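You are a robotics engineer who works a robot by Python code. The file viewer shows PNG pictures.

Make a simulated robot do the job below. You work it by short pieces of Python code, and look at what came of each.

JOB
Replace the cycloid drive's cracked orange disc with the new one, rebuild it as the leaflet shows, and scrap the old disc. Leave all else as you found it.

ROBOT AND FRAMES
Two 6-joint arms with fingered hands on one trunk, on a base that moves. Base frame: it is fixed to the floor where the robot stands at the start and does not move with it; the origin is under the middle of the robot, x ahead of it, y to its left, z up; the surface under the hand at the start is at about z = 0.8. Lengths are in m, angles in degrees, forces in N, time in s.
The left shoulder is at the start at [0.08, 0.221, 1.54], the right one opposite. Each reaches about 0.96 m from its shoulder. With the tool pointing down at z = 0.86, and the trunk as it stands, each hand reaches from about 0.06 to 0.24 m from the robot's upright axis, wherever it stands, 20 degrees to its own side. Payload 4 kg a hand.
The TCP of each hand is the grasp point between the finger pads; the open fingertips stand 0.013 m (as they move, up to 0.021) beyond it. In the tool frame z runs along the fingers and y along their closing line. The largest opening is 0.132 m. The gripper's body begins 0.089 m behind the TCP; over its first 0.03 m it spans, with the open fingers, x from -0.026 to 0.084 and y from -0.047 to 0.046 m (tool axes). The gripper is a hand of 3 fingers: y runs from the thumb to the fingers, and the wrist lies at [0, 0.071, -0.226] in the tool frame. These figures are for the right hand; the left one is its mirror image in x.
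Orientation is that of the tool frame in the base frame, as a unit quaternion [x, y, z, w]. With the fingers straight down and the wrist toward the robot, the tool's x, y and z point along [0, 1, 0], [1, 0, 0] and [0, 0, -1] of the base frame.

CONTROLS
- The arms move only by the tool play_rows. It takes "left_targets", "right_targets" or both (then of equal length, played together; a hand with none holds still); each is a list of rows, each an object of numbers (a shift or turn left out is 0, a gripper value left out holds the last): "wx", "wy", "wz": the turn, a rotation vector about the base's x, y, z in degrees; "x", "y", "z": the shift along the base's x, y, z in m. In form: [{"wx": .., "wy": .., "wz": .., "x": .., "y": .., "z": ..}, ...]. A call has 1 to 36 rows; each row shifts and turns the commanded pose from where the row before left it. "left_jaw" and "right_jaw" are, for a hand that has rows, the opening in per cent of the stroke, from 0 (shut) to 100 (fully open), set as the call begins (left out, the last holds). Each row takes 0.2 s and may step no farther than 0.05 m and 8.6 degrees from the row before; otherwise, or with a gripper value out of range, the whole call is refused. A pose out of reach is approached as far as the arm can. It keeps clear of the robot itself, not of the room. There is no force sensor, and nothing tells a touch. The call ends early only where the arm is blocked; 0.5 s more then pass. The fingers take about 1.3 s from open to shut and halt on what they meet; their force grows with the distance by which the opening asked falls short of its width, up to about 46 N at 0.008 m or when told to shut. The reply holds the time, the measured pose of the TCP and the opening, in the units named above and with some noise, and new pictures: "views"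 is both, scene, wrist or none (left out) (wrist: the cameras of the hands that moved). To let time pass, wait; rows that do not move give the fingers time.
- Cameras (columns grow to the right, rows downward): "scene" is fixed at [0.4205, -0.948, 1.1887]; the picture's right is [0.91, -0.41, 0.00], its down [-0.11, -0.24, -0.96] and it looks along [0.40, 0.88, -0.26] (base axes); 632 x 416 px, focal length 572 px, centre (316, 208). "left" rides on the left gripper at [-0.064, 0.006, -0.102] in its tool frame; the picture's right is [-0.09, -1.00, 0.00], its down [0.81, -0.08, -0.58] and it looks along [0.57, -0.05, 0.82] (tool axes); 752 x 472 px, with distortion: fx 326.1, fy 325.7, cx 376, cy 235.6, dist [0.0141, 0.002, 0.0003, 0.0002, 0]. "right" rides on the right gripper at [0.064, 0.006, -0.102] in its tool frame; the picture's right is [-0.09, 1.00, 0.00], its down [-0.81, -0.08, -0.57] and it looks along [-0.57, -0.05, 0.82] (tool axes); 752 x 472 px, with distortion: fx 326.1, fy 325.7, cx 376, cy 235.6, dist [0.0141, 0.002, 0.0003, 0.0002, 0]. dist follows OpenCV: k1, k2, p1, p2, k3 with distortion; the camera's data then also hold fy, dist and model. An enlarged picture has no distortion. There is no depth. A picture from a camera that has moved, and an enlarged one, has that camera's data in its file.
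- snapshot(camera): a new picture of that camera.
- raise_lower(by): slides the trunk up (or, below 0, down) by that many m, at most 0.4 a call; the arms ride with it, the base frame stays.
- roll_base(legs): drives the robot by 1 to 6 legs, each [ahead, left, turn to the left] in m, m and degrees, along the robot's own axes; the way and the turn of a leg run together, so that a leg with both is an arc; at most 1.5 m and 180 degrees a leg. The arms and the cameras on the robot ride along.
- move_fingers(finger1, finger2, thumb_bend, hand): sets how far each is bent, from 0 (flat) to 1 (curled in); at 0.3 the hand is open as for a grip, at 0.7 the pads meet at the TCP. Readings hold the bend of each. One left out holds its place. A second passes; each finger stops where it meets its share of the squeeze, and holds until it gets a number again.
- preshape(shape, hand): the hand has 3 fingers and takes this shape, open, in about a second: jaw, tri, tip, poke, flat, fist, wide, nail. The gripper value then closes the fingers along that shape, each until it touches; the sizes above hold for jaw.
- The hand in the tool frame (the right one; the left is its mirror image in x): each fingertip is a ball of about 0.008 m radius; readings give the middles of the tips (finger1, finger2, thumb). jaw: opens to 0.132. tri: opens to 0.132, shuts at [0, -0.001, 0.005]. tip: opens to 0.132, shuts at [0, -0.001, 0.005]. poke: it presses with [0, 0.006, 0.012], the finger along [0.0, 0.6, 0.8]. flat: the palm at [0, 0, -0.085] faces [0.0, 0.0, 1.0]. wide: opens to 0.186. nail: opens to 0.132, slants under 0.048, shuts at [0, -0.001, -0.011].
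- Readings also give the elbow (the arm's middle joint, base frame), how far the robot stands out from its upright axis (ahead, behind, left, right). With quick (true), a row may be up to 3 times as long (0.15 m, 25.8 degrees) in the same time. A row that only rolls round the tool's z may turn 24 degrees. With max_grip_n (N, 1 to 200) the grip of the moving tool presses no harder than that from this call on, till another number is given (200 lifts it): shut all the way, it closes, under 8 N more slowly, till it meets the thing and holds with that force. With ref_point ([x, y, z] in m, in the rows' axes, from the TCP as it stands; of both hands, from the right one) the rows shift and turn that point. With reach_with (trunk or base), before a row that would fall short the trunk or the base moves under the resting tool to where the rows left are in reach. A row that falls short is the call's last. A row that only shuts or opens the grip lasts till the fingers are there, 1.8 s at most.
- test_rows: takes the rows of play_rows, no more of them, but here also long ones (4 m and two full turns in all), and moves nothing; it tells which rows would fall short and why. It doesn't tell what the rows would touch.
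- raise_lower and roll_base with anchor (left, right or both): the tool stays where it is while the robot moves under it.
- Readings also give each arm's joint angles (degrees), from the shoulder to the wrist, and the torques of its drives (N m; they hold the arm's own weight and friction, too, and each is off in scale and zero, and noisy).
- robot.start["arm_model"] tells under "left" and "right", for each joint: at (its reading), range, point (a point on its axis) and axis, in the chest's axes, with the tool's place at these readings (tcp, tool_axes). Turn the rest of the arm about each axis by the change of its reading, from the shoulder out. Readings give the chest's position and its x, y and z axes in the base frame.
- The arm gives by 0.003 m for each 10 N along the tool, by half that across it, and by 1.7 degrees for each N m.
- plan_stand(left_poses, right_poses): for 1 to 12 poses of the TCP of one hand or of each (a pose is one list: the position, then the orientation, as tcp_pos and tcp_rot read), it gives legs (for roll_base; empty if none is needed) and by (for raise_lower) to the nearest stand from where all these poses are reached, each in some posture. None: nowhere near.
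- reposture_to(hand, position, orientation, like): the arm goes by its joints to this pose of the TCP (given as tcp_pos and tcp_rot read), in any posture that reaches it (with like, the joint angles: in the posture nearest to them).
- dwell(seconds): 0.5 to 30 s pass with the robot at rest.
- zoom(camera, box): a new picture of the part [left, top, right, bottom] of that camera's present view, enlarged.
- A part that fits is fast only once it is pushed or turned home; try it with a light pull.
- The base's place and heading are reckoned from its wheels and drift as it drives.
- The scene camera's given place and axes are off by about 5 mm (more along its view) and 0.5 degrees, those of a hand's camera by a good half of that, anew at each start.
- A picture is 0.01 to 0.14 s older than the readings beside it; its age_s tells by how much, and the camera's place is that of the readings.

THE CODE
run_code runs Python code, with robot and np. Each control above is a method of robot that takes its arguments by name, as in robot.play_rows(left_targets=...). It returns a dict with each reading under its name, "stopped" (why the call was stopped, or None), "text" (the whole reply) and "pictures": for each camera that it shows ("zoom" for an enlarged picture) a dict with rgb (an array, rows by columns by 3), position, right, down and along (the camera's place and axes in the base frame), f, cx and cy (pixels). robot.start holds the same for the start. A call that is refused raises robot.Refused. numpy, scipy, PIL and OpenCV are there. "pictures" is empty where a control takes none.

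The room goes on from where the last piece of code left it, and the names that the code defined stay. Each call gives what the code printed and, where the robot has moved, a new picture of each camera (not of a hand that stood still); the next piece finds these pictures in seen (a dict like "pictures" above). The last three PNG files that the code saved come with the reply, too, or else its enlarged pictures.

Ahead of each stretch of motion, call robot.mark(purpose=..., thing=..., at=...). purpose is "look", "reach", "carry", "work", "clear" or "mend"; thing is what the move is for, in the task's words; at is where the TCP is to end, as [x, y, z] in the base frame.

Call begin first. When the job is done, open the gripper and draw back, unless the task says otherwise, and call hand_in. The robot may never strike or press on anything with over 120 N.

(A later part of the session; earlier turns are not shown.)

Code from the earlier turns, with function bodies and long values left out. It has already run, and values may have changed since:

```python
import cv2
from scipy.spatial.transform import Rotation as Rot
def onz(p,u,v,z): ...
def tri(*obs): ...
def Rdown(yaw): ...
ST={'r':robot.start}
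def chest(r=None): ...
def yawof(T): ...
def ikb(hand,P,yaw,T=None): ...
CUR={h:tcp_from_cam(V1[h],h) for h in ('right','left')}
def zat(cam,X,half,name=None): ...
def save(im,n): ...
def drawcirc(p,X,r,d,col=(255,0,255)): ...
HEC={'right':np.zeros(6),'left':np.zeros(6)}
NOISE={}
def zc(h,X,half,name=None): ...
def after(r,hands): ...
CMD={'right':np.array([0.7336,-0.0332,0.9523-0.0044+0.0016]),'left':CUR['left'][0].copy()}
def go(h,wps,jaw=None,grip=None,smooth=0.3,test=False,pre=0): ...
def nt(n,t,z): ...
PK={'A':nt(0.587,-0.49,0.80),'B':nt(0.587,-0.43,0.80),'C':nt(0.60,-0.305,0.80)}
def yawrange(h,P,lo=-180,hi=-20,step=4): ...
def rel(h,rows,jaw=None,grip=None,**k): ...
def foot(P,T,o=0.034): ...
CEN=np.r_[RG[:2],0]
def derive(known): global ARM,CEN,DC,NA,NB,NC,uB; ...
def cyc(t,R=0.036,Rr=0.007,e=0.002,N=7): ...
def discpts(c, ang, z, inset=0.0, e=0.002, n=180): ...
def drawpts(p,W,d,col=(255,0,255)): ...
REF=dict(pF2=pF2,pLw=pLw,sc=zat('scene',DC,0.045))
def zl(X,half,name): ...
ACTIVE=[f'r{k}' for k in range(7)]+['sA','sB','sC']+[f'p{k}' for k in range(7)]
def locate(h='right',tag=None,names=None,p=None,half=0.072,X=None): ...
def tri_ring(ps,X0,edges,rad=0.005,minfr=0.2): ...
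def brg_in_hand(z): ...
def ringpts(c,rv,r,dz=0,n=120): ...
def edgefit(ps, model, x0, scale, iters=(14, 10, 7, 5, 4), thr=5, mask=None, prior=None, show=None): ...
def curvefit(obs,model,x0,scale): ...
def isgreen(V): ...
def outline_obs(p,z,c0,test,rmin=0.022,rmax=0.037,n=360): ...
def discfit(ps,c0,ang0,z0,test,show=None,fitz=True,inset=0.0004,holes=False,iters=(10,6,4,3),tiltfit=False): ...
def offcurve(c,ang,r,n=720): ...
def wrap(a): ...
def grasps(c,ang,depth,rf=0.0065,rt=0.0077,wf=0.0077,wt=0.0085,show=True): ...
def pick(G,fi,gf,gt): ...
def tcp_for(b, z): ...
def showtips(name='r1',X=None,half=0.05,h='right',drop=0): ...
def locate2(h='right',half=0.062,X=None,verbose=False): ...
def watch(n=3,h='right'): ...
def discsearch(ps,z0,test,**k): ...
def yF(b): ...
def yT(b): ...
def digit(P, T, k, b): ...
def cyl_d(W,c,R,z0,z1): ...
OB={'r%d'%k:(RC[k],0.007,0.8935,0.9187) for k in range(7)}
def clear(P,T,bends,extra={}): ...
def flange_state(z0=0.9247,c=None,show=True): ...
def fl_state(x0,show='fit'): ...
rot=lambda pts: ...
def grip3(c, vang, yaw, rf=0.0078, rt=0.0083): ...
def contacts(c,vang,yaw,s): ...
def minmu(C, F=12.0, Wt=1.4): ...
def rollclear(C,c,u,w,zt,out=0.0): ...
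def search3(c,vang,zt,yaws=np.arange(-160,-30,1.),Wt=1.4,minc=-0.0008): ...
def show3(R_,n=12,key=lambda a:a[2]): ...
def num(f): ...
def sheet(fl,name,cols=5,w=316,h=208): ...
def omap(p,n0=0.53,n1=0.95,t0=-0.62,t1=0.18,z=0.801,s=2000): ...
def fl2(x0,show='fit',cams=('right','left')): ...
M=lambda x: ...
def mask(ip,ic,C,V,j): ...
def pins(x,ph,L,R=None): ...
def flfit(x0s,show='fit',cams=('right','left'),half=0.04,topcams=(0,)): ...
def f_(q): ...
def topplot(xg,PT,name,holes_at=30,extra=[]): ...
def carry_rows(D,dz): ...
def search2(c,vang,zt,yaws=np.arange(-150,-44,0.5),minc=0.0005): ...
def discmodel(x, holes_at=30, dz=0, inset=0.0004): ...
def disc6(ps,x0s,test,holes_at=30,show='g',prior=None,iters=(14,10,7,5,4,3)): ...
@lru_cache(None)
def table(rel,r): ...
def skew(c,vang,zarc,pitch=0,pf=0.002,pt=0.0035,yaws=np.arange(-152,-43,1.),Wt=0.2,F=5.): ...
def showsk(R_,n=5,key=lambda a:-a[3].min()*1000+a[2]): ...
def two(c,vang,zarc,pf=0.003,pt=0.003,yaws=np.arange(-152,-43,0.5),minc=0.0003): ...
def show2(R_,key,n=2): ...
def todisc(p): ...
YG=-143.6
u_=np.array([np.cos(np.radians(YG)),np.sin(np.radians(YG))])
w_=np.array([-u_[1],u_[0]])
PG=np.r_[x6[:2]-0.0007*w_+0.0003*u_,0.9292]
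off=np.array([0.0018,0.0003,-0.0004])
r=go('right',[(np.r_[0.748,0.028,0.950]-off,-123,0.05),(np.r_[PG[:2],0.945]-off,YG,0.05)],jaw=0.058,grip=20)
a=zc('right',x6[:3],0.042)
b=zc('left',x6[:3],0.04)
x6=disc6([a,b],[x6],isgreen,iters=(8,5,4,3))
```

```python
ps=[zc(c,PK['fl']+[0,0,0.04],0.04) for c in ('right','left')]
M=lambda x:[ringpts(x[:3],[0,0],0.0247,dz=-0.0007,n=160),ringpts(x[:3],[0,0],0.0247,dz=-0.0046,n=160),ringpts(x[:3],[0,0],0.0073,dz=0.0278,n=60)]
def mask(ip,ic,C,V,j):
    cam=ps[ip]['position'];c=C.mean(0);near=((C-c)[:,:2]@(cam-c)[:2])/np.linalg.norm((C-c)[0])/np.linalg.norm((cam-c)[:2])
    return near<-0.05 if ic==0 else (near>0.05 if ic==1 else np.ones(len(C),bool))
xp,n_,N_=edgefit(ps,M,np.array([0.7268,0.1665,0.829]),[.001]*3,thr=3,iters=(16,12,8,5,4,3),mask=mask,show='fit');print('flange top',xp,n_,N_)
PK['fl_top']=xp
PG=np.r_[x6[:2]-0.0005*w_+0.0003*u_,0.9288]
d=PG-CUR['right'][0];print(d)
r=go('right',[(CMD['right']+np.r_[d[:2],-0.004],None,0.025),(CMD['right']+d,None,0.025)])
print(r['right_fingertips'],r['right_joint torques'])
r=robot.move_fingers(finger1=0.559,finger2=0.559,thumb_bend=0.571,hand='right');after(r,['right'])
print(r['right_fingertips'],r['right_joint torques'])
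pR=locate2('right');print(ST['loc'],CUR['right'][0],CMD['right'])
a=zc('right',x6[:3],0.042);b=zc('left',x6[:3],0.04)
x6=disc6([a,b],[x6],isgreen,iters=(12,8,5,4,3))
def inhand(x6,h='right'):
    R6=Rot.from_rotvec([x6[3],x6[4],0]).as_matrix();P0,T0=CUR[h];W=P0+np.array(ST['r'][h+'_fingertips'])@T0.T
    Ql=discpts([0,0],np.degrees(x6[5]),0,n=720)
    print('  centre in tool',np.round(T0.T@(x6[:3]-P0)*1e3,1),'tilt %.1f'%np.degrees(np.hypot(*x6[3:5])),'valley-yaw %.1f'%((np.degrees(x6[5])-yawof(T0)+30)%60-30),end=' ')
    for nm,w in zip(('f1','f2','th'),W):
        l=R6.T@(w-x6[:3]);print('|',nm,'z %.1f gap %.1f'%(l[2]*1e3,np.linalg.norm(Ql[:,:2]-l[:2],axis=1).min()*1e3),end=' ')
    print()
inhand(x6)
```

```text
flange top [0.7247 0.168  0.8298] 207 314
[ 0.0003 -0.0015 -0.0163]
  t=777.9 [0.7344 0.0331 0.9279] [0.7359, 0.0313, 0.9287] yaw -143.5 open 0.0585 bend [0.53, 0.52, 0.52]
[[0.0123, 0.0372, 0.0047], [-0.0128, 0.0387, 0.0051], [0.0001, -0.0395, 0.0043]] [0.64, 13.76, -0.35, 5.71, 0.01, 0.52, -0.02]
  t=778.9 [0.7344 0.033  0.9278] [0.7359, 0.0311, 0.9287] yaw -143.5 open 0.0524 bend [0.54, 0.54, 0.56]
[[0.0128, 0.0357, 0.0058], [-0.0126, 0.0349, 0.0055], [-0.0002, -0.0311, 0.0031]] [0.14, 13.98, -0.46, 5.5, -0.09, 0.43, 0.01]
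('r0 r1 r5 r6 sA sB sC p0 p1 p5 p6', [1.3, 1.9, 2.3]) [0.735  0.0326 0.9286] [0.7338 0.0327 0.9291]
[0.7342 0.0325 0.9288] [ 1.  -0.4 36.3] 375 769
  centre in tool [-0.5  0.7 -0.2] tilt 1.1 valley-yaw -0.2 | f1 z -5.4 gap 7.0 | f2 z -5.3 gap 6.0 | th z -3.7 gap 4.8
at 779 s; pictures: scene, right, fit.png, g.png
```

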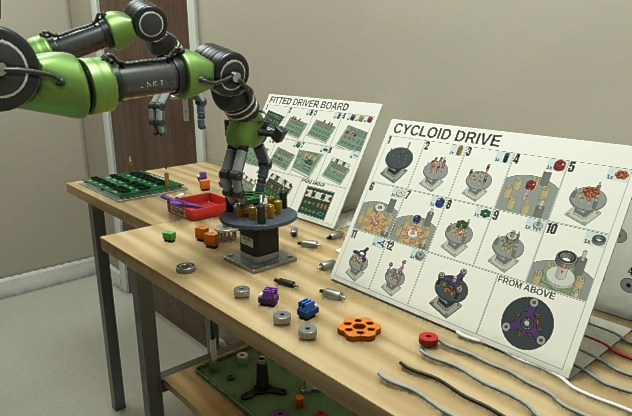

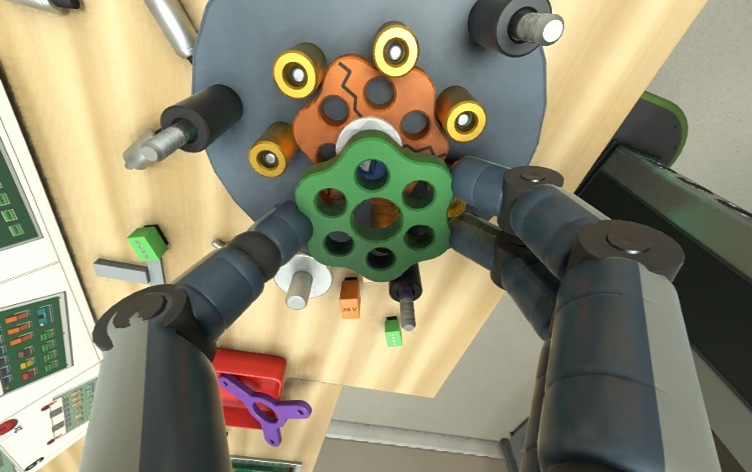

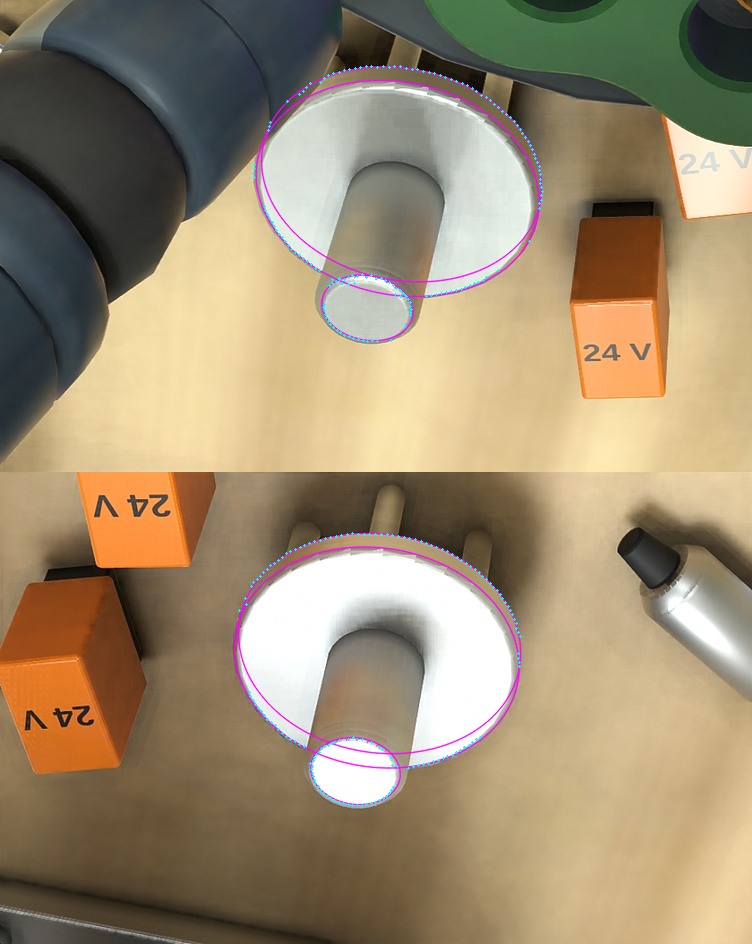

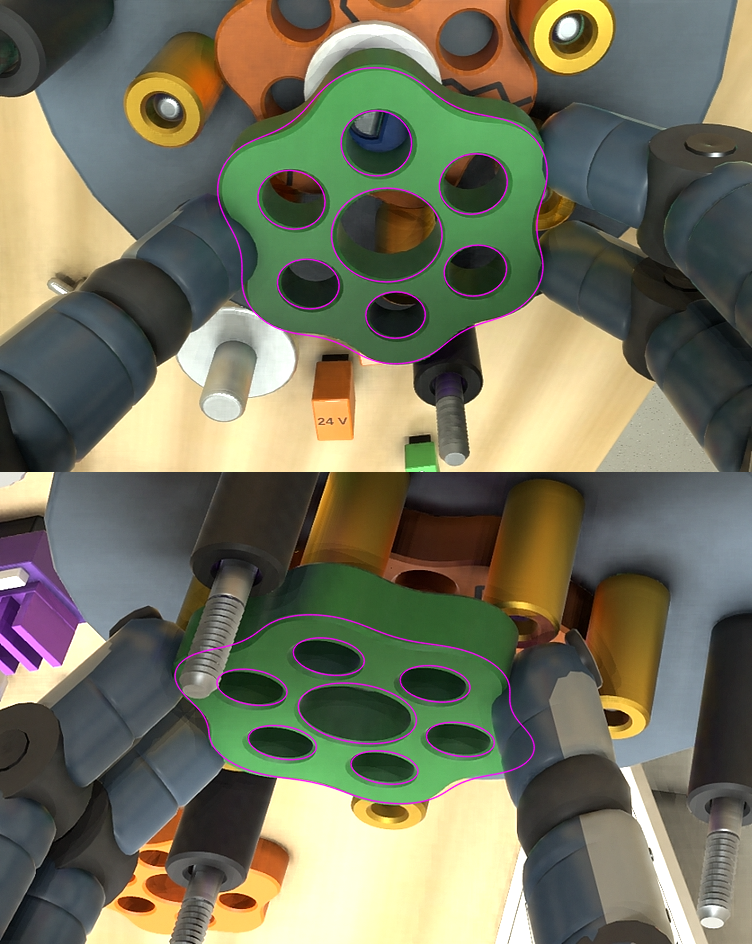

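```python
YS=-130.0
tp=np.r_[PK['fl_top'][:2],0.8725]-np.array([0.0018,0.0003,-0.0004])
robot.mark(purpose='carry',thing='green disc',at=[0.7247,0.168,0.856])
c=CMD['right']
wps=[(c+[0,0,0.038],None,0.13),(np.r_[tp[0],tp[1]-0.015,0.962],YS,0.22),(np.r_[tp[:2],0.93],YS,0.2),(tp,YS,0.2)]
t_=go('right',wps,test=True,smooth=0.25)
if 'every row is in reach' in t_:
    r=go('right',wps,smooth=0.25)
    print(r['right_fingertips'],r['right_joint torques'])
    P0=CUR['right'][0]
    a=zc('right',P0,0.045);b=zc('left',P0,0.045)
    x6=disc6([a,b],[[P0[0],P0[1],P0[2]+dz,0,0,np.radians(v)] for dz in (0,-0.002) for v in (50,)],isgreen);inhand(x6)
    zat('scene',P0-[0,0,0.01],0.05,'s1')
```

```text
8 every row is in reach
  t=781.0 [0.7228 0.168  0.8736] [0.7245, 0.1689, 0.8746] yaw -130.1 open 0.0521 bend [0.54, 0.54, 0.56]
[[0.0128, 0.0357, 0.0058], [-0.0126, 0.0349, 0.0055], [-0.0002, -0.0311, 0.0031]] [-0.1, 17.9, -0.51, 5.53, -0.02, 0.51, -0.06]
[0.722  0.168  0.8733] [ 1.9  0.6 49.5] 404 817
[0.722  0.168  0.8733] [ 1.9  0.6 49.5] 403 819
  centre in tool [-0.6  0.5  0.4] tilt 2.0 valley-yaw -0.4 | f1 z -4.5 gap 7.2 | f2 z -4.9 gap 6.2 | th z -3.2 gap 4.6
at 781 s; pictures: scene, right, g.png, s1.png
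```

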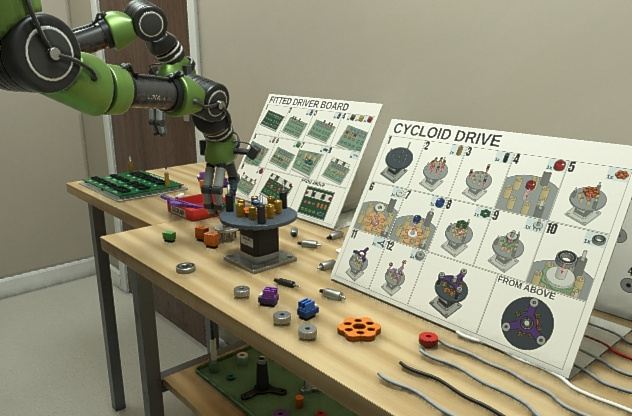

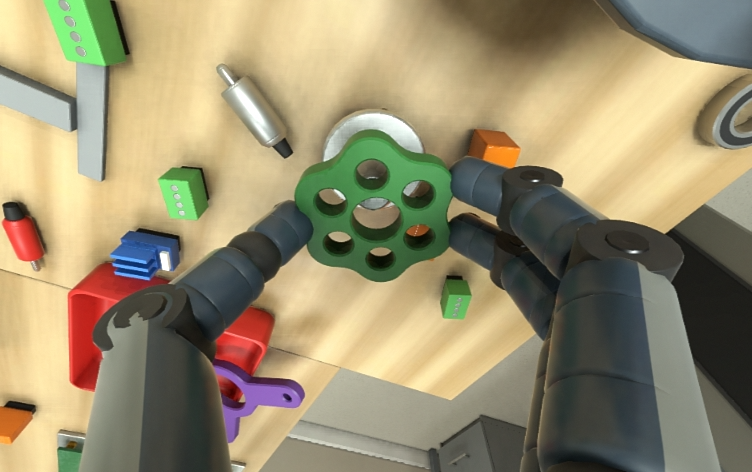

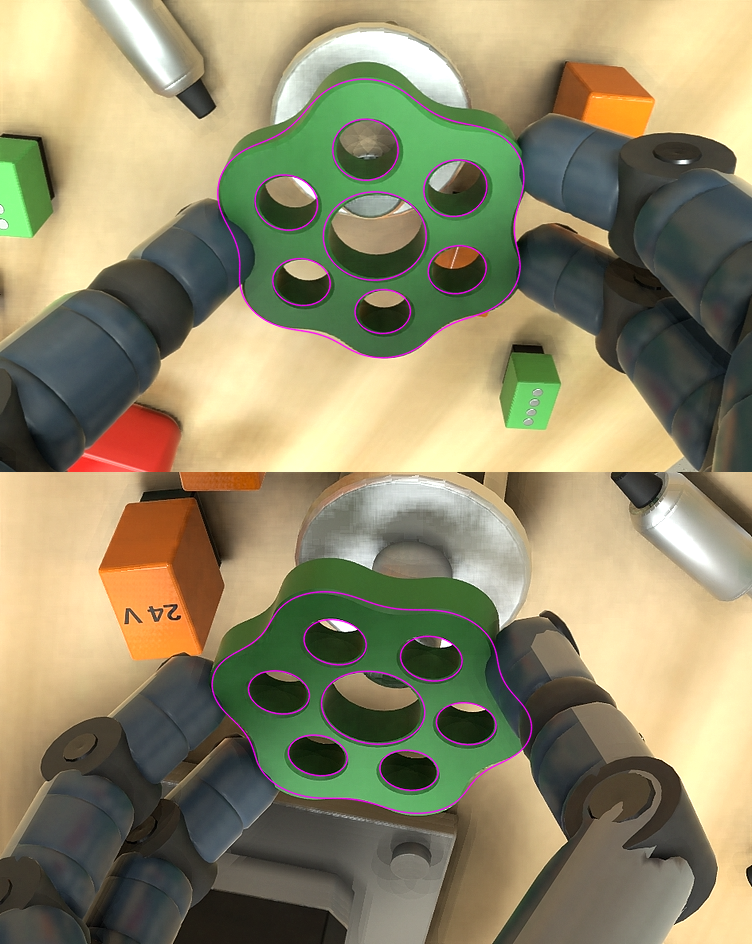

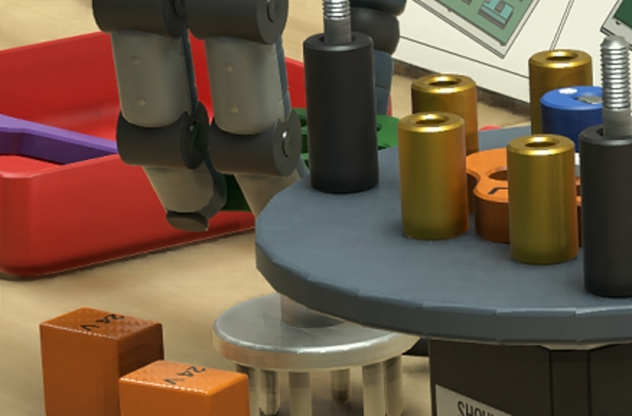

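```python
ps=[zc(c,PK['fl']+[0,0,0.035],0.04) for c in ('right','left')]
def mask(ip,ic,C,V,j):
    cam=ps[ip]['position'];c=C.mean(0);near=((C-c)[:,:2]@(cam-c)[:2])/np.linalg.norm((C-c)[0])/np.linalg.norm((cam-c)[:2])
    n=len(j);k=V.shape[1];g=isgreen(V[np.arange(n),np.clip(j-10,0,k-1)])|isgreen(V[np.arange(n),np.clip(j+10,0,k-1)])
    return ~g&(near<-0.05 if ic==0 else (near>0.05 if ic==1 else np.ones(len(C),bool)))
xp,n_,N_=edgefit(ps,M,PK['fl_top'].copy(),[.001]*3,thr=3,iters=(12,8,5,4,3),mask=mask,show='fit',prior=lambda x:[(x[2]-0.8295)/0.0003]);print('flange top',xp,n_,N_)
R6=Rot.from_rotvec([x6[3],x6[4],0]).as_matrix();cb=x6[:3]-R6[:,2]*0.009;print('disc bottom centre',cb,'shift',xp[:2]-cb[:2])
```

```text
flange top [0.7248 0.1673 0.8287] 116 214
disc bottom centre [0.7219 0.1683 0.8643] shift [ 0.0029 -0.001 ]
at 781 s; pictures: fit.png
```

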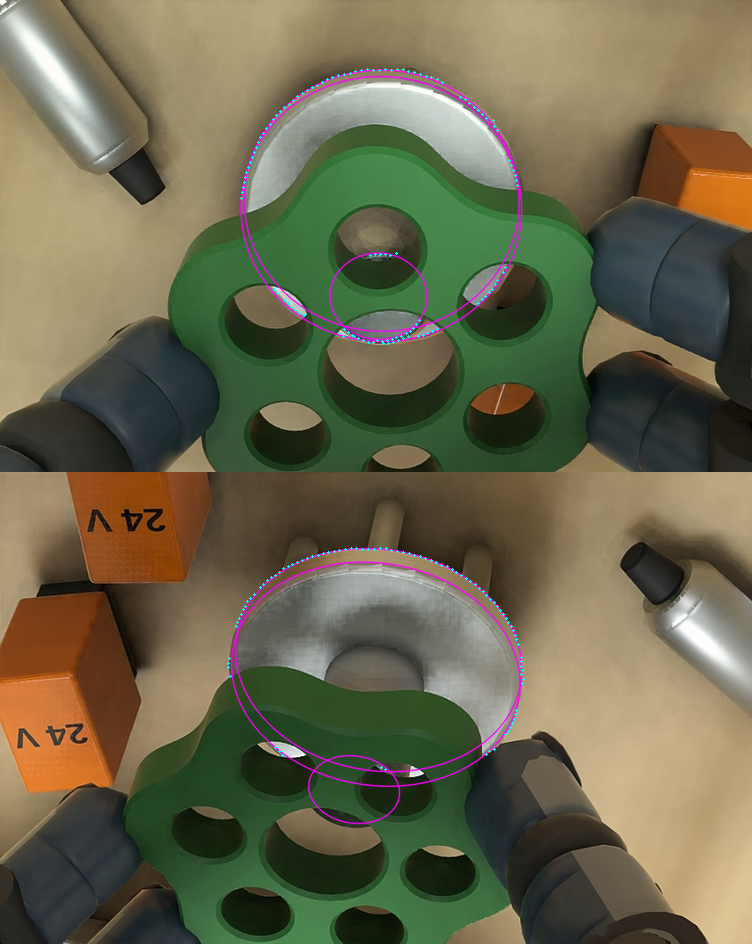

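```python
r=rel('right',[{'x':0.0029,'y':-0.001,'z':-0.002},{'z':-0.008},{'z':-0.014}])
print(r['right_fingertips'],r['right_joint torques'])
P0=CUR['right'][0]
a=zc('right',P0,0.045);b=zc('left',P0,0.045)
x6=disc6([a,b],[[P0[0],P0[1],P0[2]+dz,0,0,np.radians(v)] for dz in (0,-0.002) for v in (50,)],isgreen);inhand(x6)
```

```text
t=782.1 [0.7283 0.1681 0.8486] [0.729, 0.1665, 0.8492] yaw -130.0 open 0.0521 bend [0.54, 0.54, 0.56]
[[0.0128, 0.0357, 0.0058], [-0.0126, 0.0349, 0.0055], [-0.0002, -0.0311, 0.0031]] [-0.21, 18.24, -0.47, 5.64, -0.07, 0.52, -0.02]
[0.7268 0.1673 0.849 ] [ 1.8 -0.1 50.1] 333 678
[0.7268 0.1673 0.8489] [ 1.8 -0.1 50.1] 324 681
  centre in tool [-0.7  1.6 -0.4] tilt 1.8 valley-yaw 0.1 | f1 z -5.1 gap 6.2 | f2 z -5.2 gap 5.1 | th z -4.3 gap 5.6
at 782 s; pictures: scene, right, g.png
```

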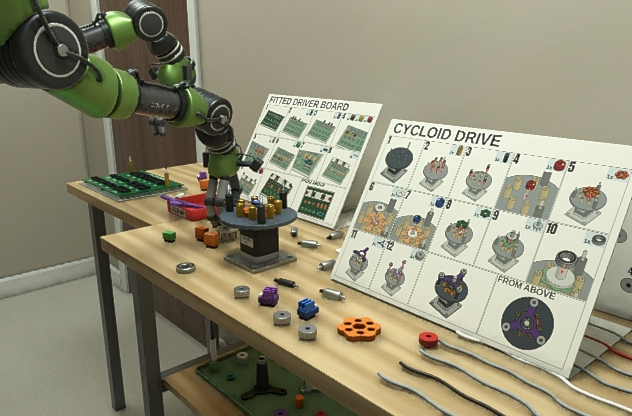

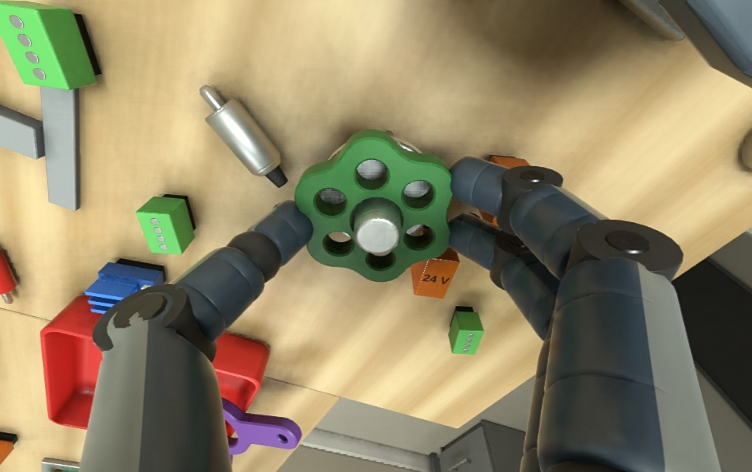

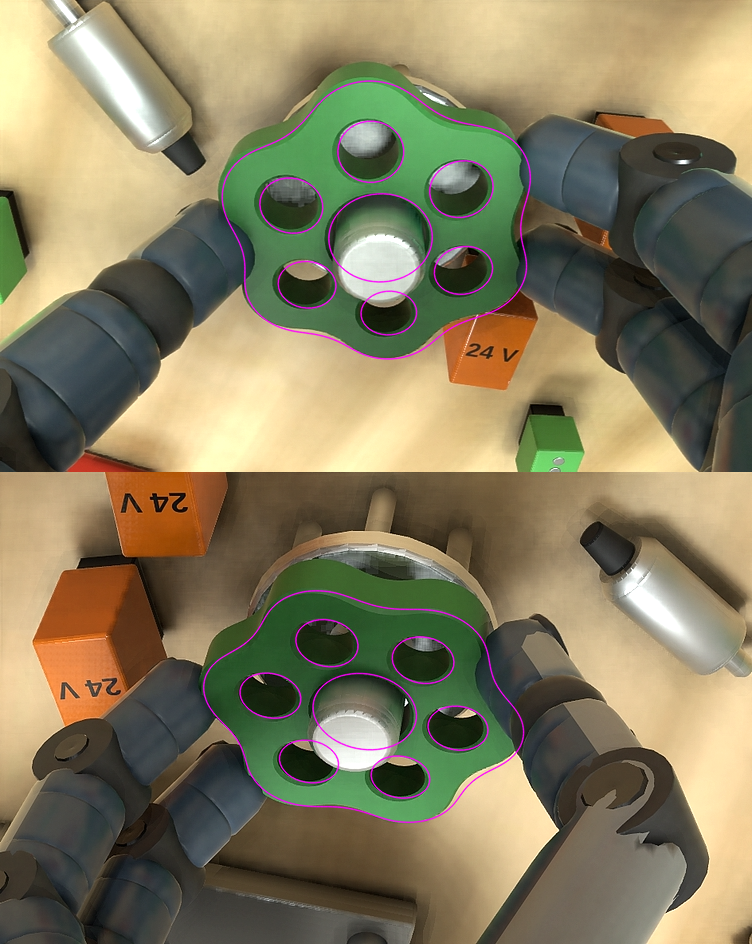

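```python
robot.mark(purpose='clear',thing='green disc',at=[0.727,0.167,0.90])
r=rel('right',[{'z':-0.002},{},{}],jaw=0.058,grip=20,views='none')
robot.mark(purpose='reach',thing='blue cam',at=[0.745,0.0245,0.9185])
c=CMD['right']
r=go('right',[(np.r_[c[:2],0.90],None,0.15),(np.r_[c[0]+0.003,c[1]-0.03,0.968],-115,0.2),(np.r_[0.743,0.045,0.970],-100,0.2),(np.r_[0.7432,0.024,0.95],-97,0.1)])
pR=locate2('right');print(ST['loc'],CUR['right'][0],CMD['right'])
pL=locate2('left');print(ST['loc'])
a=zc('right',[0.7458,0.0187,0.908],0.04,'r1');b=zl([0.7458,0.0187,0.908],0.035,'l1');zat('scene',[0.7458,0.0187,0.908],0.03,'s1');
```

```text
t=783.3 [0.727  0.1667 0.8472] [0.7283, 0.1668, 0.848] yaw -130.1 open 0.0578 bend [0.52, 0.52, 0.53]
  t=785.9 [0.7442 0.0239 0.9509] [0.7448, 0.0235, 0.9492] yaw -96.8 open 0.0574 bend [0.53, 0.52, 0.53]
('r0 r1 r2 r3 r4 r5 r6 sB p0 p1 p2 p3 p4 p5 p6', [1.6, 2.7, 3.8]) [0.7445 0.0248 0.95  ] [0.7432 0.024  0.95  ]
('r0 r1 r2 r3 r4 r5 r6 sB sC', [0.8, 0.9, 1.4])
at 786 s; pictures: scene, right, r1.png, l1.png, s1.png
```

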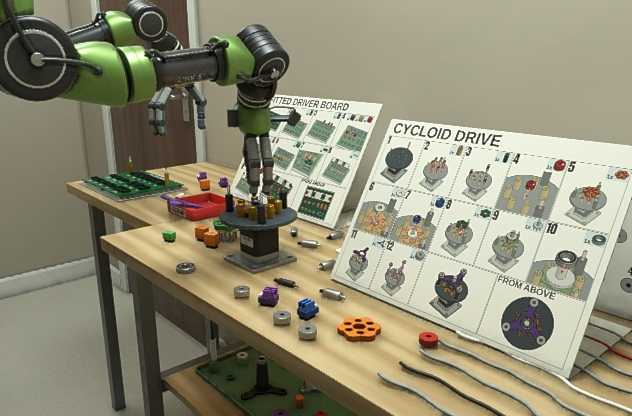

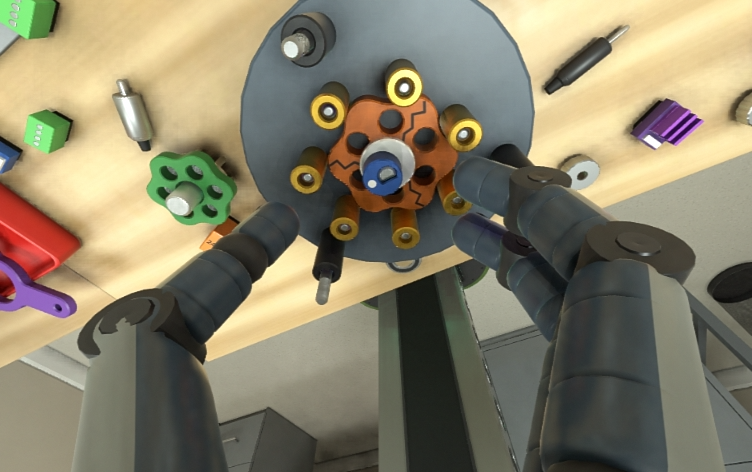

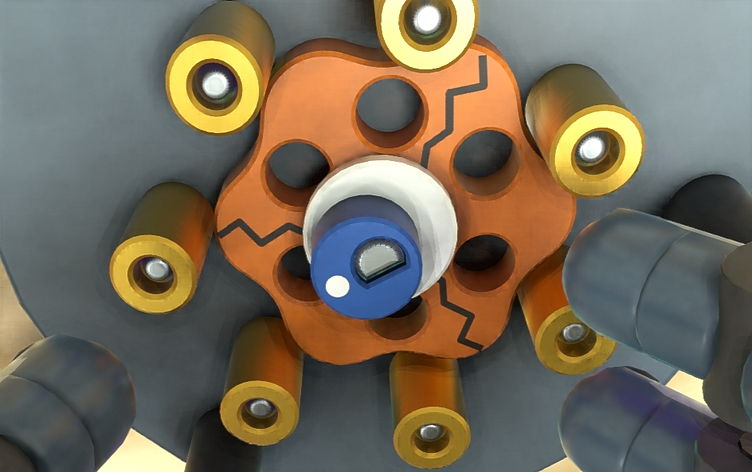

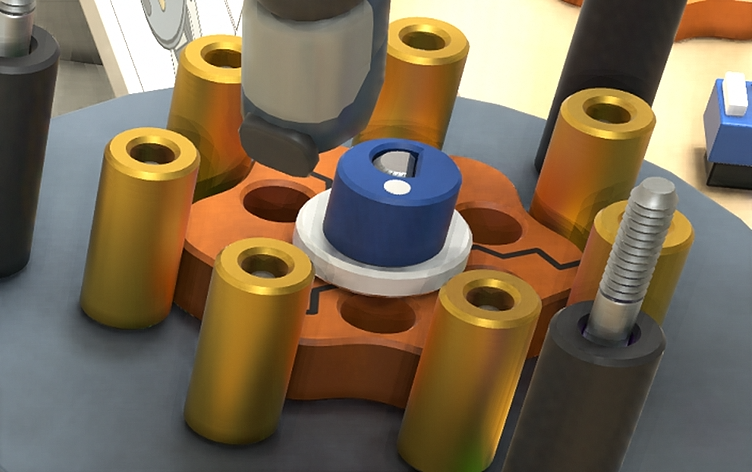

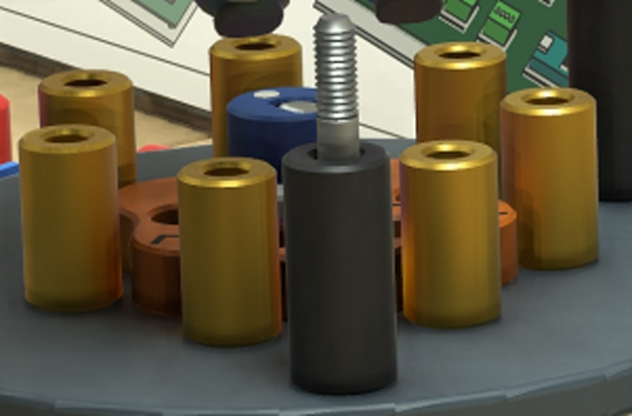

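```python
a=zc('right',np.r_[CEN[:2],0.912],0.045,'r1')
b=zl(np.r_[CEN[:2],0.912],0.045,'l1')
c=zat('scene',np.r_[CEN[:2],0.9],0.12,'s1')
print(a['position'],b['position'])
```

```text
[0.8079 0.0096 1.0513] [0.6461 0.3983 1.1216]
at 786 s; pictures: r1.png, l1.png, s1.png
```

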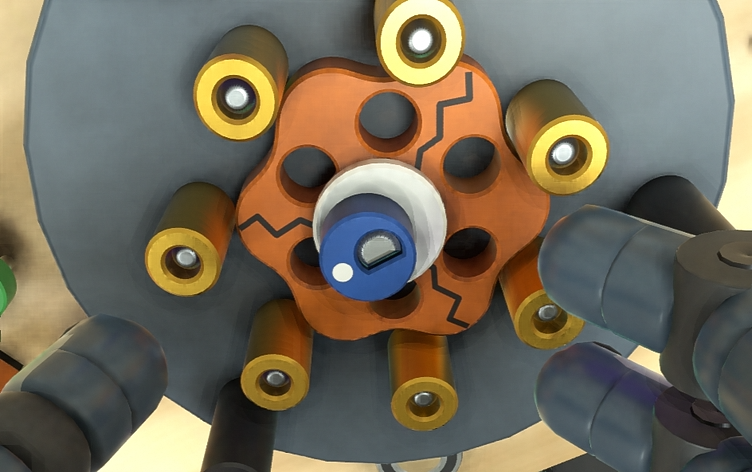

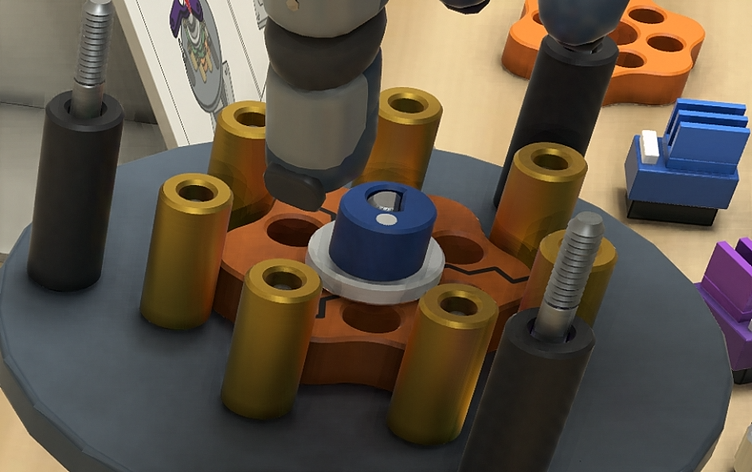

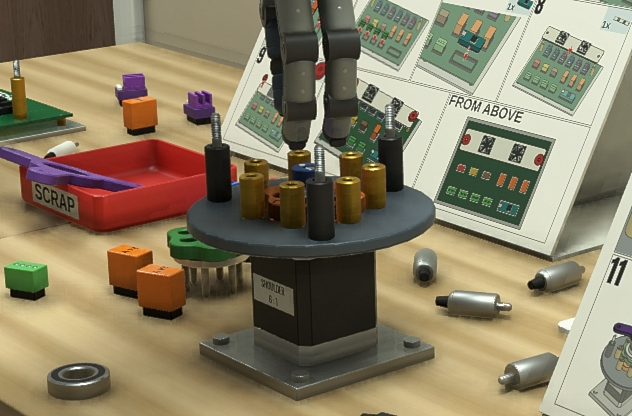

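```python
print(ACTIVE, list(HEC), NOISE)
pr=locate2('right');print(ST['loc'],CUR['right'][0]-CMD['right'])
pl=locate2('left');print(ST['loc'],CUR['left'][0]-CMD['left'])
a=zc('right',np.r_[CEN[:2],0.912],0.024,'r1')
b=zc('left',np.r_[CEN[:2],0.912],0.05)
save(np.ascontiguousarray(np.rot90(b['rgb'],2)),'l1')
REF['blue_r']=a;REF['blue_l']=b
```

```text
['r0', 'r1', 'r2', 'r3', 'r4', 'r5', 'r6', 'sA', 'sB', 'sC', 'p0', 'p1', 'p2', 'p3', 'p4', 'p5', 'p6'] ['right', 'left'] {'right': array([ 0.0003,  0.001 , -0.0008, -0.0003, -0.0008,  0.0007]), 'left': array([-0.0004,  0.0007,  0.0001,  0.0004,  0.0005,  0.0001])}
('r0 r1 r2 r3 r4 r5 r6 sB p0 p1 p2 p3 p4 p5 p6', [1.7, 2.6, 3.2]) [ 0.0013  0.0008 -0.    ]
('r0 r1 r2 r3 r4 r5 r6 sB sC', [0.8, 0.9, 1.4]) [-0.0004 -0.0005 -0.0002]
at 786 s; pictures: r1.png, l1.png
```

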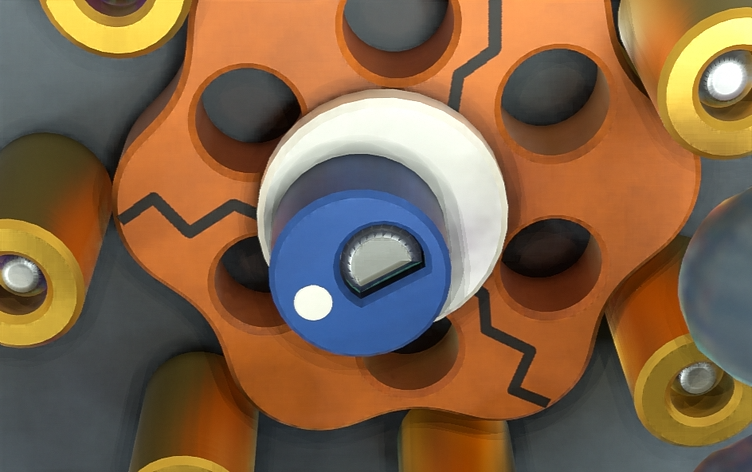

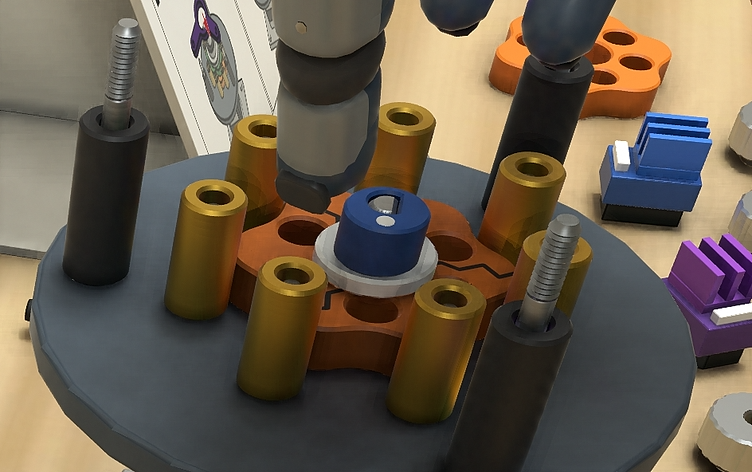

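```python
H_,W_=b['rgb'].shape[:2]
def unrot(u,v): return (W_-u,H_-v)
X,e=tri((a,313.5,302.5),(b,*unrot(386,221.5)));print('dot',X,e)
zt=X[2]
def circ3(p,uvs,z):
    P=np.array([onz(p,u,v,z)[:2] for u,v in uvs]);A=np.c_[2*P,np.ones(len(P))];s=np.linalg.lstsq(A,(P**2).sum(1),rcond=None)[0]
    return s[:2],np.sqrt(s[2]+s[:2]@s[:2])
cc,rr=circ3(a,[(270,278),(360,356),(451,270),(358,190),(297,333),(424,332)],zt-0.0008);print('cam',cc,rr,np.degrees(np.arctan2(*(cc-CEN[:2])[::-1])),np.linalg.norm(cc-CEN[:2]))
print('dot dir',np.degrees(np.arctan2(*(X[:2]-CEN[:2])[::-1])),np.linalg.norm(X[:2]-CEN[:2]))
f1=onz(a,361,298,zt);f2=onz(a,425,266,zt);print('flat',f1,f2,np.degrees(np.arctan2(*(f2-f1)[1::-1])),(f1+f2)/2-np.r_[CEN[:2],zt])
for z in (0.905,0.906,0.907,0.908):
    print(z,circ3(a,[(257,215),(382,89),(508,205),(465,298),(290,128),(475,128)],z))
    print(z,circ3(b,[unrot(*q) for q in [(315,255),(376,288),(438,255),(340,280),(412,281)]],z))
# zoom for heights
b2=zc('left',np.r_[CEN[:2],0.910],0.03);save(cv2.resize(np.ascontiguousarray(np.rot90(b2['rgb'],2))[110:360,200:560],None,fx=3,fy=3,interpolation=cv2.INTER_CUBIC),'l1')
```

```text
dot [0.7435 0.026  0.9184] [0.0001, 0.0001]
cam [0.745 0.021] 0.008931298678045662 110.21615986146283 0.0024098679103032885
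dot dir 108.12276921428827 0.007663826466311622
flat [0.7431 0.0214 0.9184] [0.7451 0.0146 0.9184] -73.239086584222 [-0.0018 -0.0008  0.    ]
0.905 (array([0.7455, 0.0184]), np.float64(0.013255679782991409))
0.905 (array([0.7471, 0.0147]), np.float64(0.013308451942569322))
0.906 (array([0.7459, 0.0184]), np.float64(0.013165053288877912))
0.906 (array([0.7466, 0.0165]), np.float64(0.013246997519306669))
0.907 (array([0.7464, 0.0183]), np.float64(0.013074426794759666))
0.907 (array([0.7462, 0.0183]), np.float64(0.01318554309604583))
0.908 (array([0.7468, 0.0183]), np.float64(0.012983800300619472))
0.908 (array([0.7457, 0.02  ]), np.float64(0.013124088672803751))
at 786 s; pictures: l1.png
```

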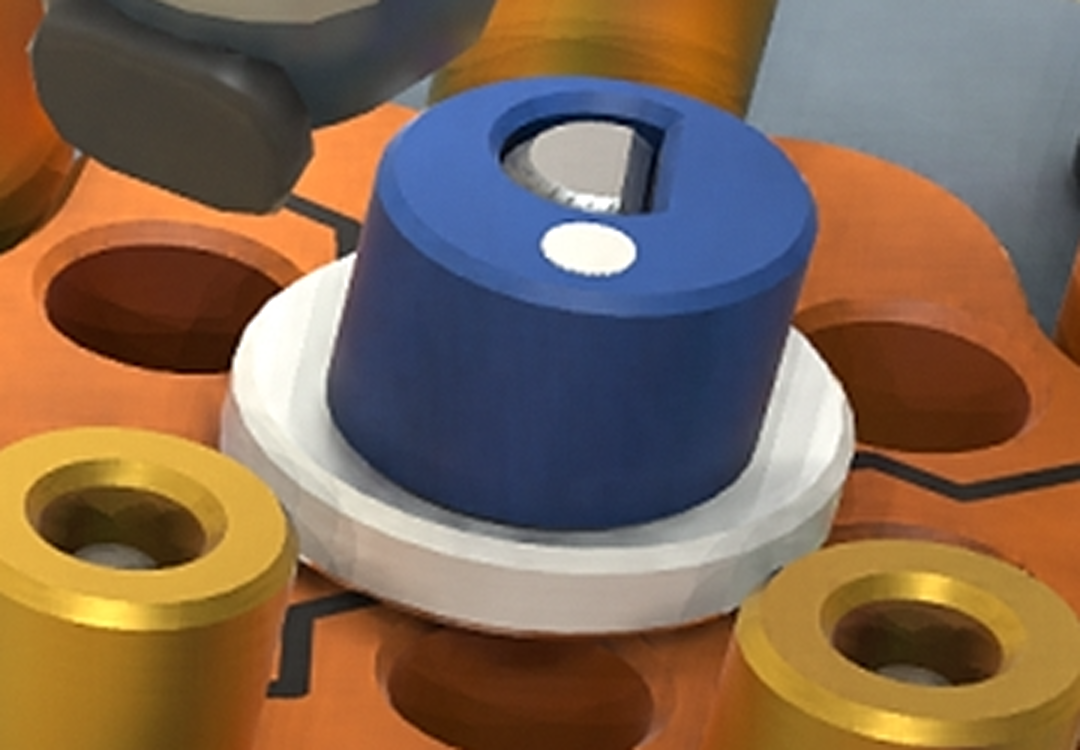

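```python
print(OB)
ECC0=108.5;FLAT0=-163.2
CAM=np.r_[CEN[:2]+0.0022*np.array([np.cos(np.radians(ECC0)),np.sin(np.radians(ECC0))]),0.918]
print(CAM,nt(0.74,0.03,0.801))
p=robot.snapshot(camera='left')['pictures']['left'];im=p['rgb'].copy()
for X,r_ in ((nt(0.74,0.03,0.801),0.013),(nt(0.66,0.075,0.801),0.031)): drawcirc(p,X,r_,im)
save(np.ascontiguousarray(np.rot90(im,2)),'l1')
```

```text
{'r0': (array([0.7793, 0.0053]), 0.007, 0.8935, 0.9187), 'r1': (array([0.7772, 0.0365]), 0.007, 0.8935, 0.9187), 'r2': (array([0.7515, 0.0544]), 0.007, 0.8935, 0.9187), 'r3': (array([0.7215, 0.0454]), 0.007, 0.8935, 0.9187), 'r4': (array([0.7099, 0.0163]), 0.007, 0.8935, 0.9187), 'r5': (array([ 0.7253, -0.0109]), 0.007, 0.8935, 0.9187), 'r6': (array([ 0.7562, -0.0158]), 0.007, 0.8935, 0.9187), 'spA': (array([ 0.7323, -0.0386,  0.949 ]), 0.0068, 0.8935, 0.928), 'stA': (array([ 0.7323, -0.0386,  0.949 ]), 0.003, 0.8935, 0.9465), 'spB': (array([0.8023, 0.0357, 0.949 ]), 0.0068, 0.8935, 0.928), 'stB': (array([0.8023, 0.0357, 0.949 ]), 0.003, 0.8935, 0.9465), 'spC': (array([0.703 , 0.0591, 0.949 ]), 0.0068, 0.8935, 0.928), 'stC': (array([0.703 , 0.0591, 0.949 ]), 0.003, 0.8935, 0.9465), 'plate': (array([0.7458, 0.0187, 0.    ]), 0.072, 0.887, 0.8935)}
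[0.7451 0.0208 0.918 ] [0.697  0.2506 0.801 ]
at 786 s; pictures: l1.png
```

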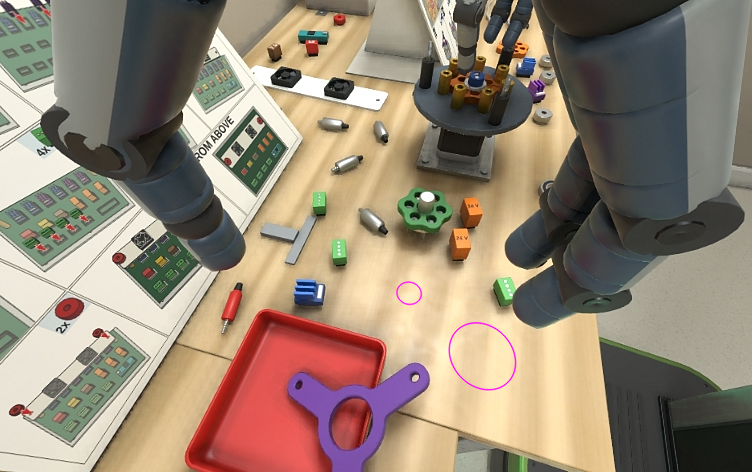

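```python
PK['cam']=nt(0.74,0.03,0.811)
print(yawrange('right',PK['cam']+[0,0,0.002]))
Y=-97;u=np.array([np.cos(np.radians(Y)),np.sin(np.radians(Y)),0])
Pg=np.r_[CAM[:2],0.919]-0.0028*u
print(clear(Pg,Rdown(Y),[0.628]*3));print(clear(Pg,Rdown(Y),[0.68]*3))
print(clear(np.r_[PK['cam'][:2],0.812]-0.0028*u,Rdown(Y),[0.62]*3,{'green':(PK['fl_top'],0.032,0.8,0.839),'blk':(nt(0.69,-0.03,0),0.016,0.8,0.836)}))
OFF=np.array([0.0014,0.0007,-0.0002])
robot.mark(purpose='reach',thing='blue cam',at=Pg.tolist())
r=go('right',[(Pg-OFF+[0,0,0.024],Y,0.012),(Pg-OFF,Y,0.05)],jaw=0.022,grip=20)
locate2('right');print(ST['loc'],CUR['right'][0]-Pg,r['right_bend'],r['right_fingertips'])
W,a=showtips('r1',np.r_[CEN[:2],0.914],0.035);print(W)
b=zl(np.r_[CEN[:2],0.914],0.045,'l1')
```

```text
(-180, -92, 13)
r6 -0.1 r0 10.1 plate 14.1 | r5 -0.8 stA 9.2 r4 9.5 | r2 -6.5 r3 11.0 plate 14.4
r6 4.4 r0 9.4 plate 14.0 | r5 3.9 r4 8.1 stA 10.1 | r2 0.5 r3 11.1 r1 14.3
green 5.6 blk 23.3 plate 111.8 | blk 12.0 green 21.4 plate 121.1 | green 70.6 blk 78.8 plate 195.1
  t=788.6 [0.7449 0.0229 0.9212] [0.7471, 0.0215, 0.9215] yaw -96.9 open 0.0211 bend [0.63, 0.64, 0.64]
('r0 r1 r2 r3 r4 r6 sB p0 p1 p2', [1.5, 2.2, 2.6]) [ 0.0009 -0.0011  0.0013] [0.63, 0.64, 0.64] [[0.0115, 0.0189, 0.0051], [-0.0121, 0.0189, 0.0052], [0.0008, -0.0163, 0.0028]]
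[[0.7555 0.0024 0.9151]
 [0.7321 0.0052 0.9151]
 [0.7491 0.0386 0.9175]]
at 789 s; pictures: scene, right, r1.png, l1.png
```

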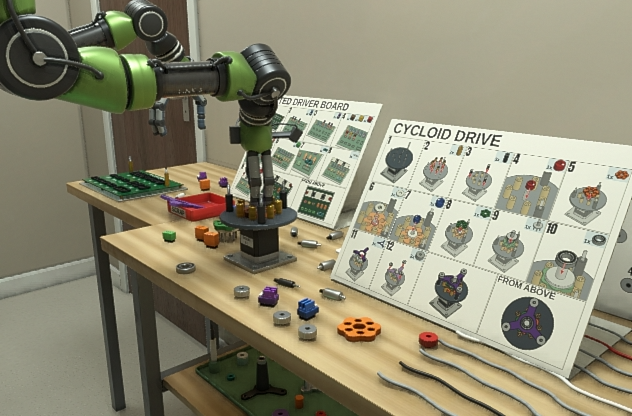

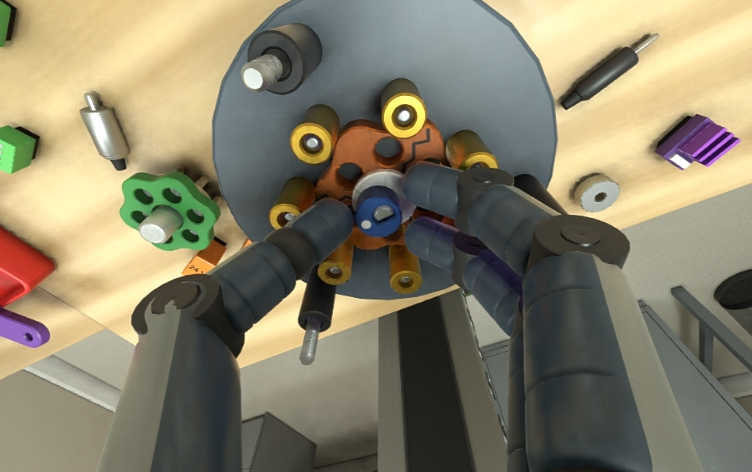

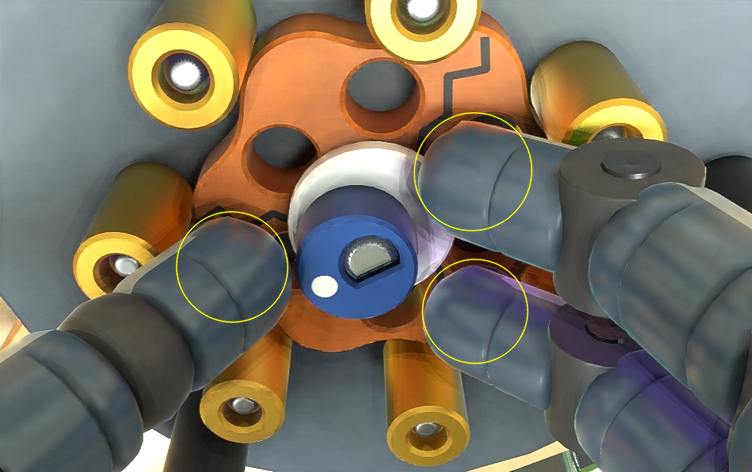

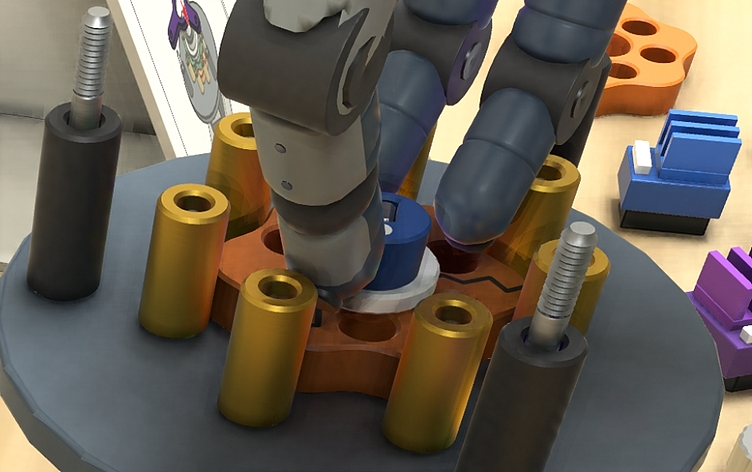

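```python
print(ST['r']['right_joint torques'])
for Y in (-90,-85,-80,-75,-70):
    u=np.array([np.cos(np.radians(Y)),np.sin(np.radians(Y)),0]);Pg=np.r_[CAM[:2],0.919]-0.0028*u
    print(Y,clear(Pg,Rdown(Y),[0.635]*3),'||',clear(Pg,Rdown(Y),[0.68]*3))
def yawlist(h,P,lo=-180,hi=-20,step=6):
    c,C=chest();ok=[]
    for y in range(lo,hi+1,step):
        T=C.T@Rdown(y);Pc=C.T@(np.array(P)-c)
        q,e=ikb(h,Pc,yawof(T),T)
        ok.append((y,round(e,1),int(q[3]),int(q[5]),int(q[6])))
    return ok
print(yawlist('right',PK['cam']+[0,0,0.002]))
for X in (nt(0.74,0.02,0.812),nt(0.70,0.03,0.812),nt(0.67,0.06,0.812),nt(0.60,-0.06,0.812),nt(0.60,-0.1,0.812)):
    print(X,yawrange('right',X))
print(ST['r']['right_joint angles'] if 'right_joint angles' in ST['r'] else [k for k in ST['r']])
```

```text
[-0.8, 15.31, -0.46, 4.25, 0.36, 0.32, -0.2]
-90 r6 1.4 r0 7.8 plate 14.1 | r5 -0.2 stA 7.5 r4 11.4 | r2 -4.3 r3 7.9 plate 14.4 || r6 4.9 r0 8.0 plate 14.0 | r5 3.5 stA 8.3 r4 9.2 | r2 1.1 r3 9.0 plate 14.4
-85 r6 2.6 r0 6.3 plate 14.1 | r5 0.2 stA 7.2 r6 11.0 | r2 -2.9 r3 5.8 plate 14.4 || r6 5.6 r0 7.0 plate 14.0 | r5 3.6 stA 8.2 r4 10.1 | r2 1.8 r3 7.4 plate 14.4
-80 r6 4.1 r0 4.8 plate 14.1 | r5 1.0 stA 7.9 r6 8.9 | r2 -1.3 r3 3.8 plate 14.4 || r0 6.0 r6 6.6 plate 14.0 | r5 4.0 stA 9.0 r6 10.5 | r2 2.7 r3 6.0 plate 14.4
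-75 r0 3.2 r6 5.7 plate 14.1 | r5 2.1 r6 7.0 stA 9.5 | r2 0.5 r3 1.7 plate 14.4 || r0 5.1 r6 7.8 r1 13.1 | r5 4.5 r6 8.9 stA 10.7 | r2 3.9 r3 4.6 plate 14.4
-70 r0 1.9 r6 7.5 plate 14.1 | r5 3.5 r6 5.2 stA 11.8 | r3 -0.2 r2 2.5 plate 14.4 || r0 4.5 r6 9.3 r1 12.0 | r5 5.2 r6 7.5 stA 12.9 | r3 3.4 r2 5.1 plate 14.4
[(-180, np.float64(0.0), 23, -40, -96), (-174, np.float64(0.0), 28, -38, -105), (-168, np.float64(6.5), 2, 26, 88), (-162, np.float64(59.5), 2, -2, 171), (-156, np.float64(48.1), 2, -4, 171), (-150, np.float64(36.6), 2, -5, 171), (-144, np.float64(29.9), 33, -21, 171), (-138, np.float64(14.8), 37, -23, 171), (-132, np.float64(0.0), 38, -24, 171), (-126, np.float64(0.0), 38, -25, 157), (-120, np.float64(0.0), 37, -27, 144), (-114, np.float64(0.0), 35, -30, 132), (-108, np.float64(0.0), 33, -32, 121), (-102, np.float64(0.0), 31, -35, 112), (-96, np.float64(0.0), 27, -38, 103), (-90, np.float64(0.0), 21, -41, 94), (-84, np.float64(1.4), 12, -42, 84), (-78, np.float64(5.1), 12, -45, 79), (-72, np.float64(8.9), 12, -49, 75), (-66, np.float64(12.8), 12, -52, 71), (-60, np.float64(16.7), 12, -55, 67), (-54, np.float64(20.6), 12, -58, 63), (-48, np.float64(24.5), 12, -61, 60), (-42, np.float64(28.3), 12, -64, 56), (-36, np.float64(32.0), 12, -66, 52), (-30, np.float64(35.6), 12, -69, 49), (-24, np.float64(39.0), 12, -71, 45)]
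[0.7    0.2411 0.812 ] (-180, -88, 15)
[0.6588 0.2386 0.812 ] (-180, -60, 21)
[0.6212 0.2582 0.812 ] (-180, -48, 23)
[0.5904 0.1228 0.812 ] (-180, -20, 32)
[0.6024 0.0846 0.812 ] (-180, -20, 33)
[-0.4, 10.6, 0.0, 80.6, 38.5, -79.1, 105.5]
at 789 s; pictures: none, as the robot has not moved
```

```python
Y=-75;u=np.array([np.cos(np.radians(Y)),np.sin(np.radians(Y)),0]);Pg=np.r_[CAM[:2],0.9188]-0.0024*u
robot.mark(purpose='mend',thing='blue cam (thumb into the gap)',at=Pg.tolist())
r=go('right',[(Pg-OFF,Y,0.02)],smooth=0.15)
locate2('right');print(ST['loc'],CUR['right'][0]-Pg,r['right_bend'],r['right_fingertips'],r['right_joint torques'])
W,a=showtips('r1',np.r_[CEN[:2],0.914],0.035);print(W)
b=zl(np.r_[CEN[:2],0.914],0.045,'l1')
```

```text
t=790.0 [0.7435 0.024  0.9179] [0.7445, 0.0223, 0.9191] yaw -74.7 open 0.0236 bend [0.64, 0.63, 0.62]
('r0 r1 r2 r4 p0 p1 p2', [2.6, 3.0, 3.3]) [ 0.0004  0.0005 -0.0004] [0.64, 0.63, 0.62] [[0.0115, 0.0189, 0.0051], [-0.0119, 0.0191, 0.0061], [0.0002, -0.0254, 0.0058]] [-0.27, 19.84, -0.51, 5.29, 0.16, -0.31, -0.08]
[[0.7609 0.0084 0.9132]
 [0.7384 0.0021 0.9124]
 [0.7384 0.0482 0.9126]]
at 790 s; pictures: scene, right, r1.png, l1.png
```

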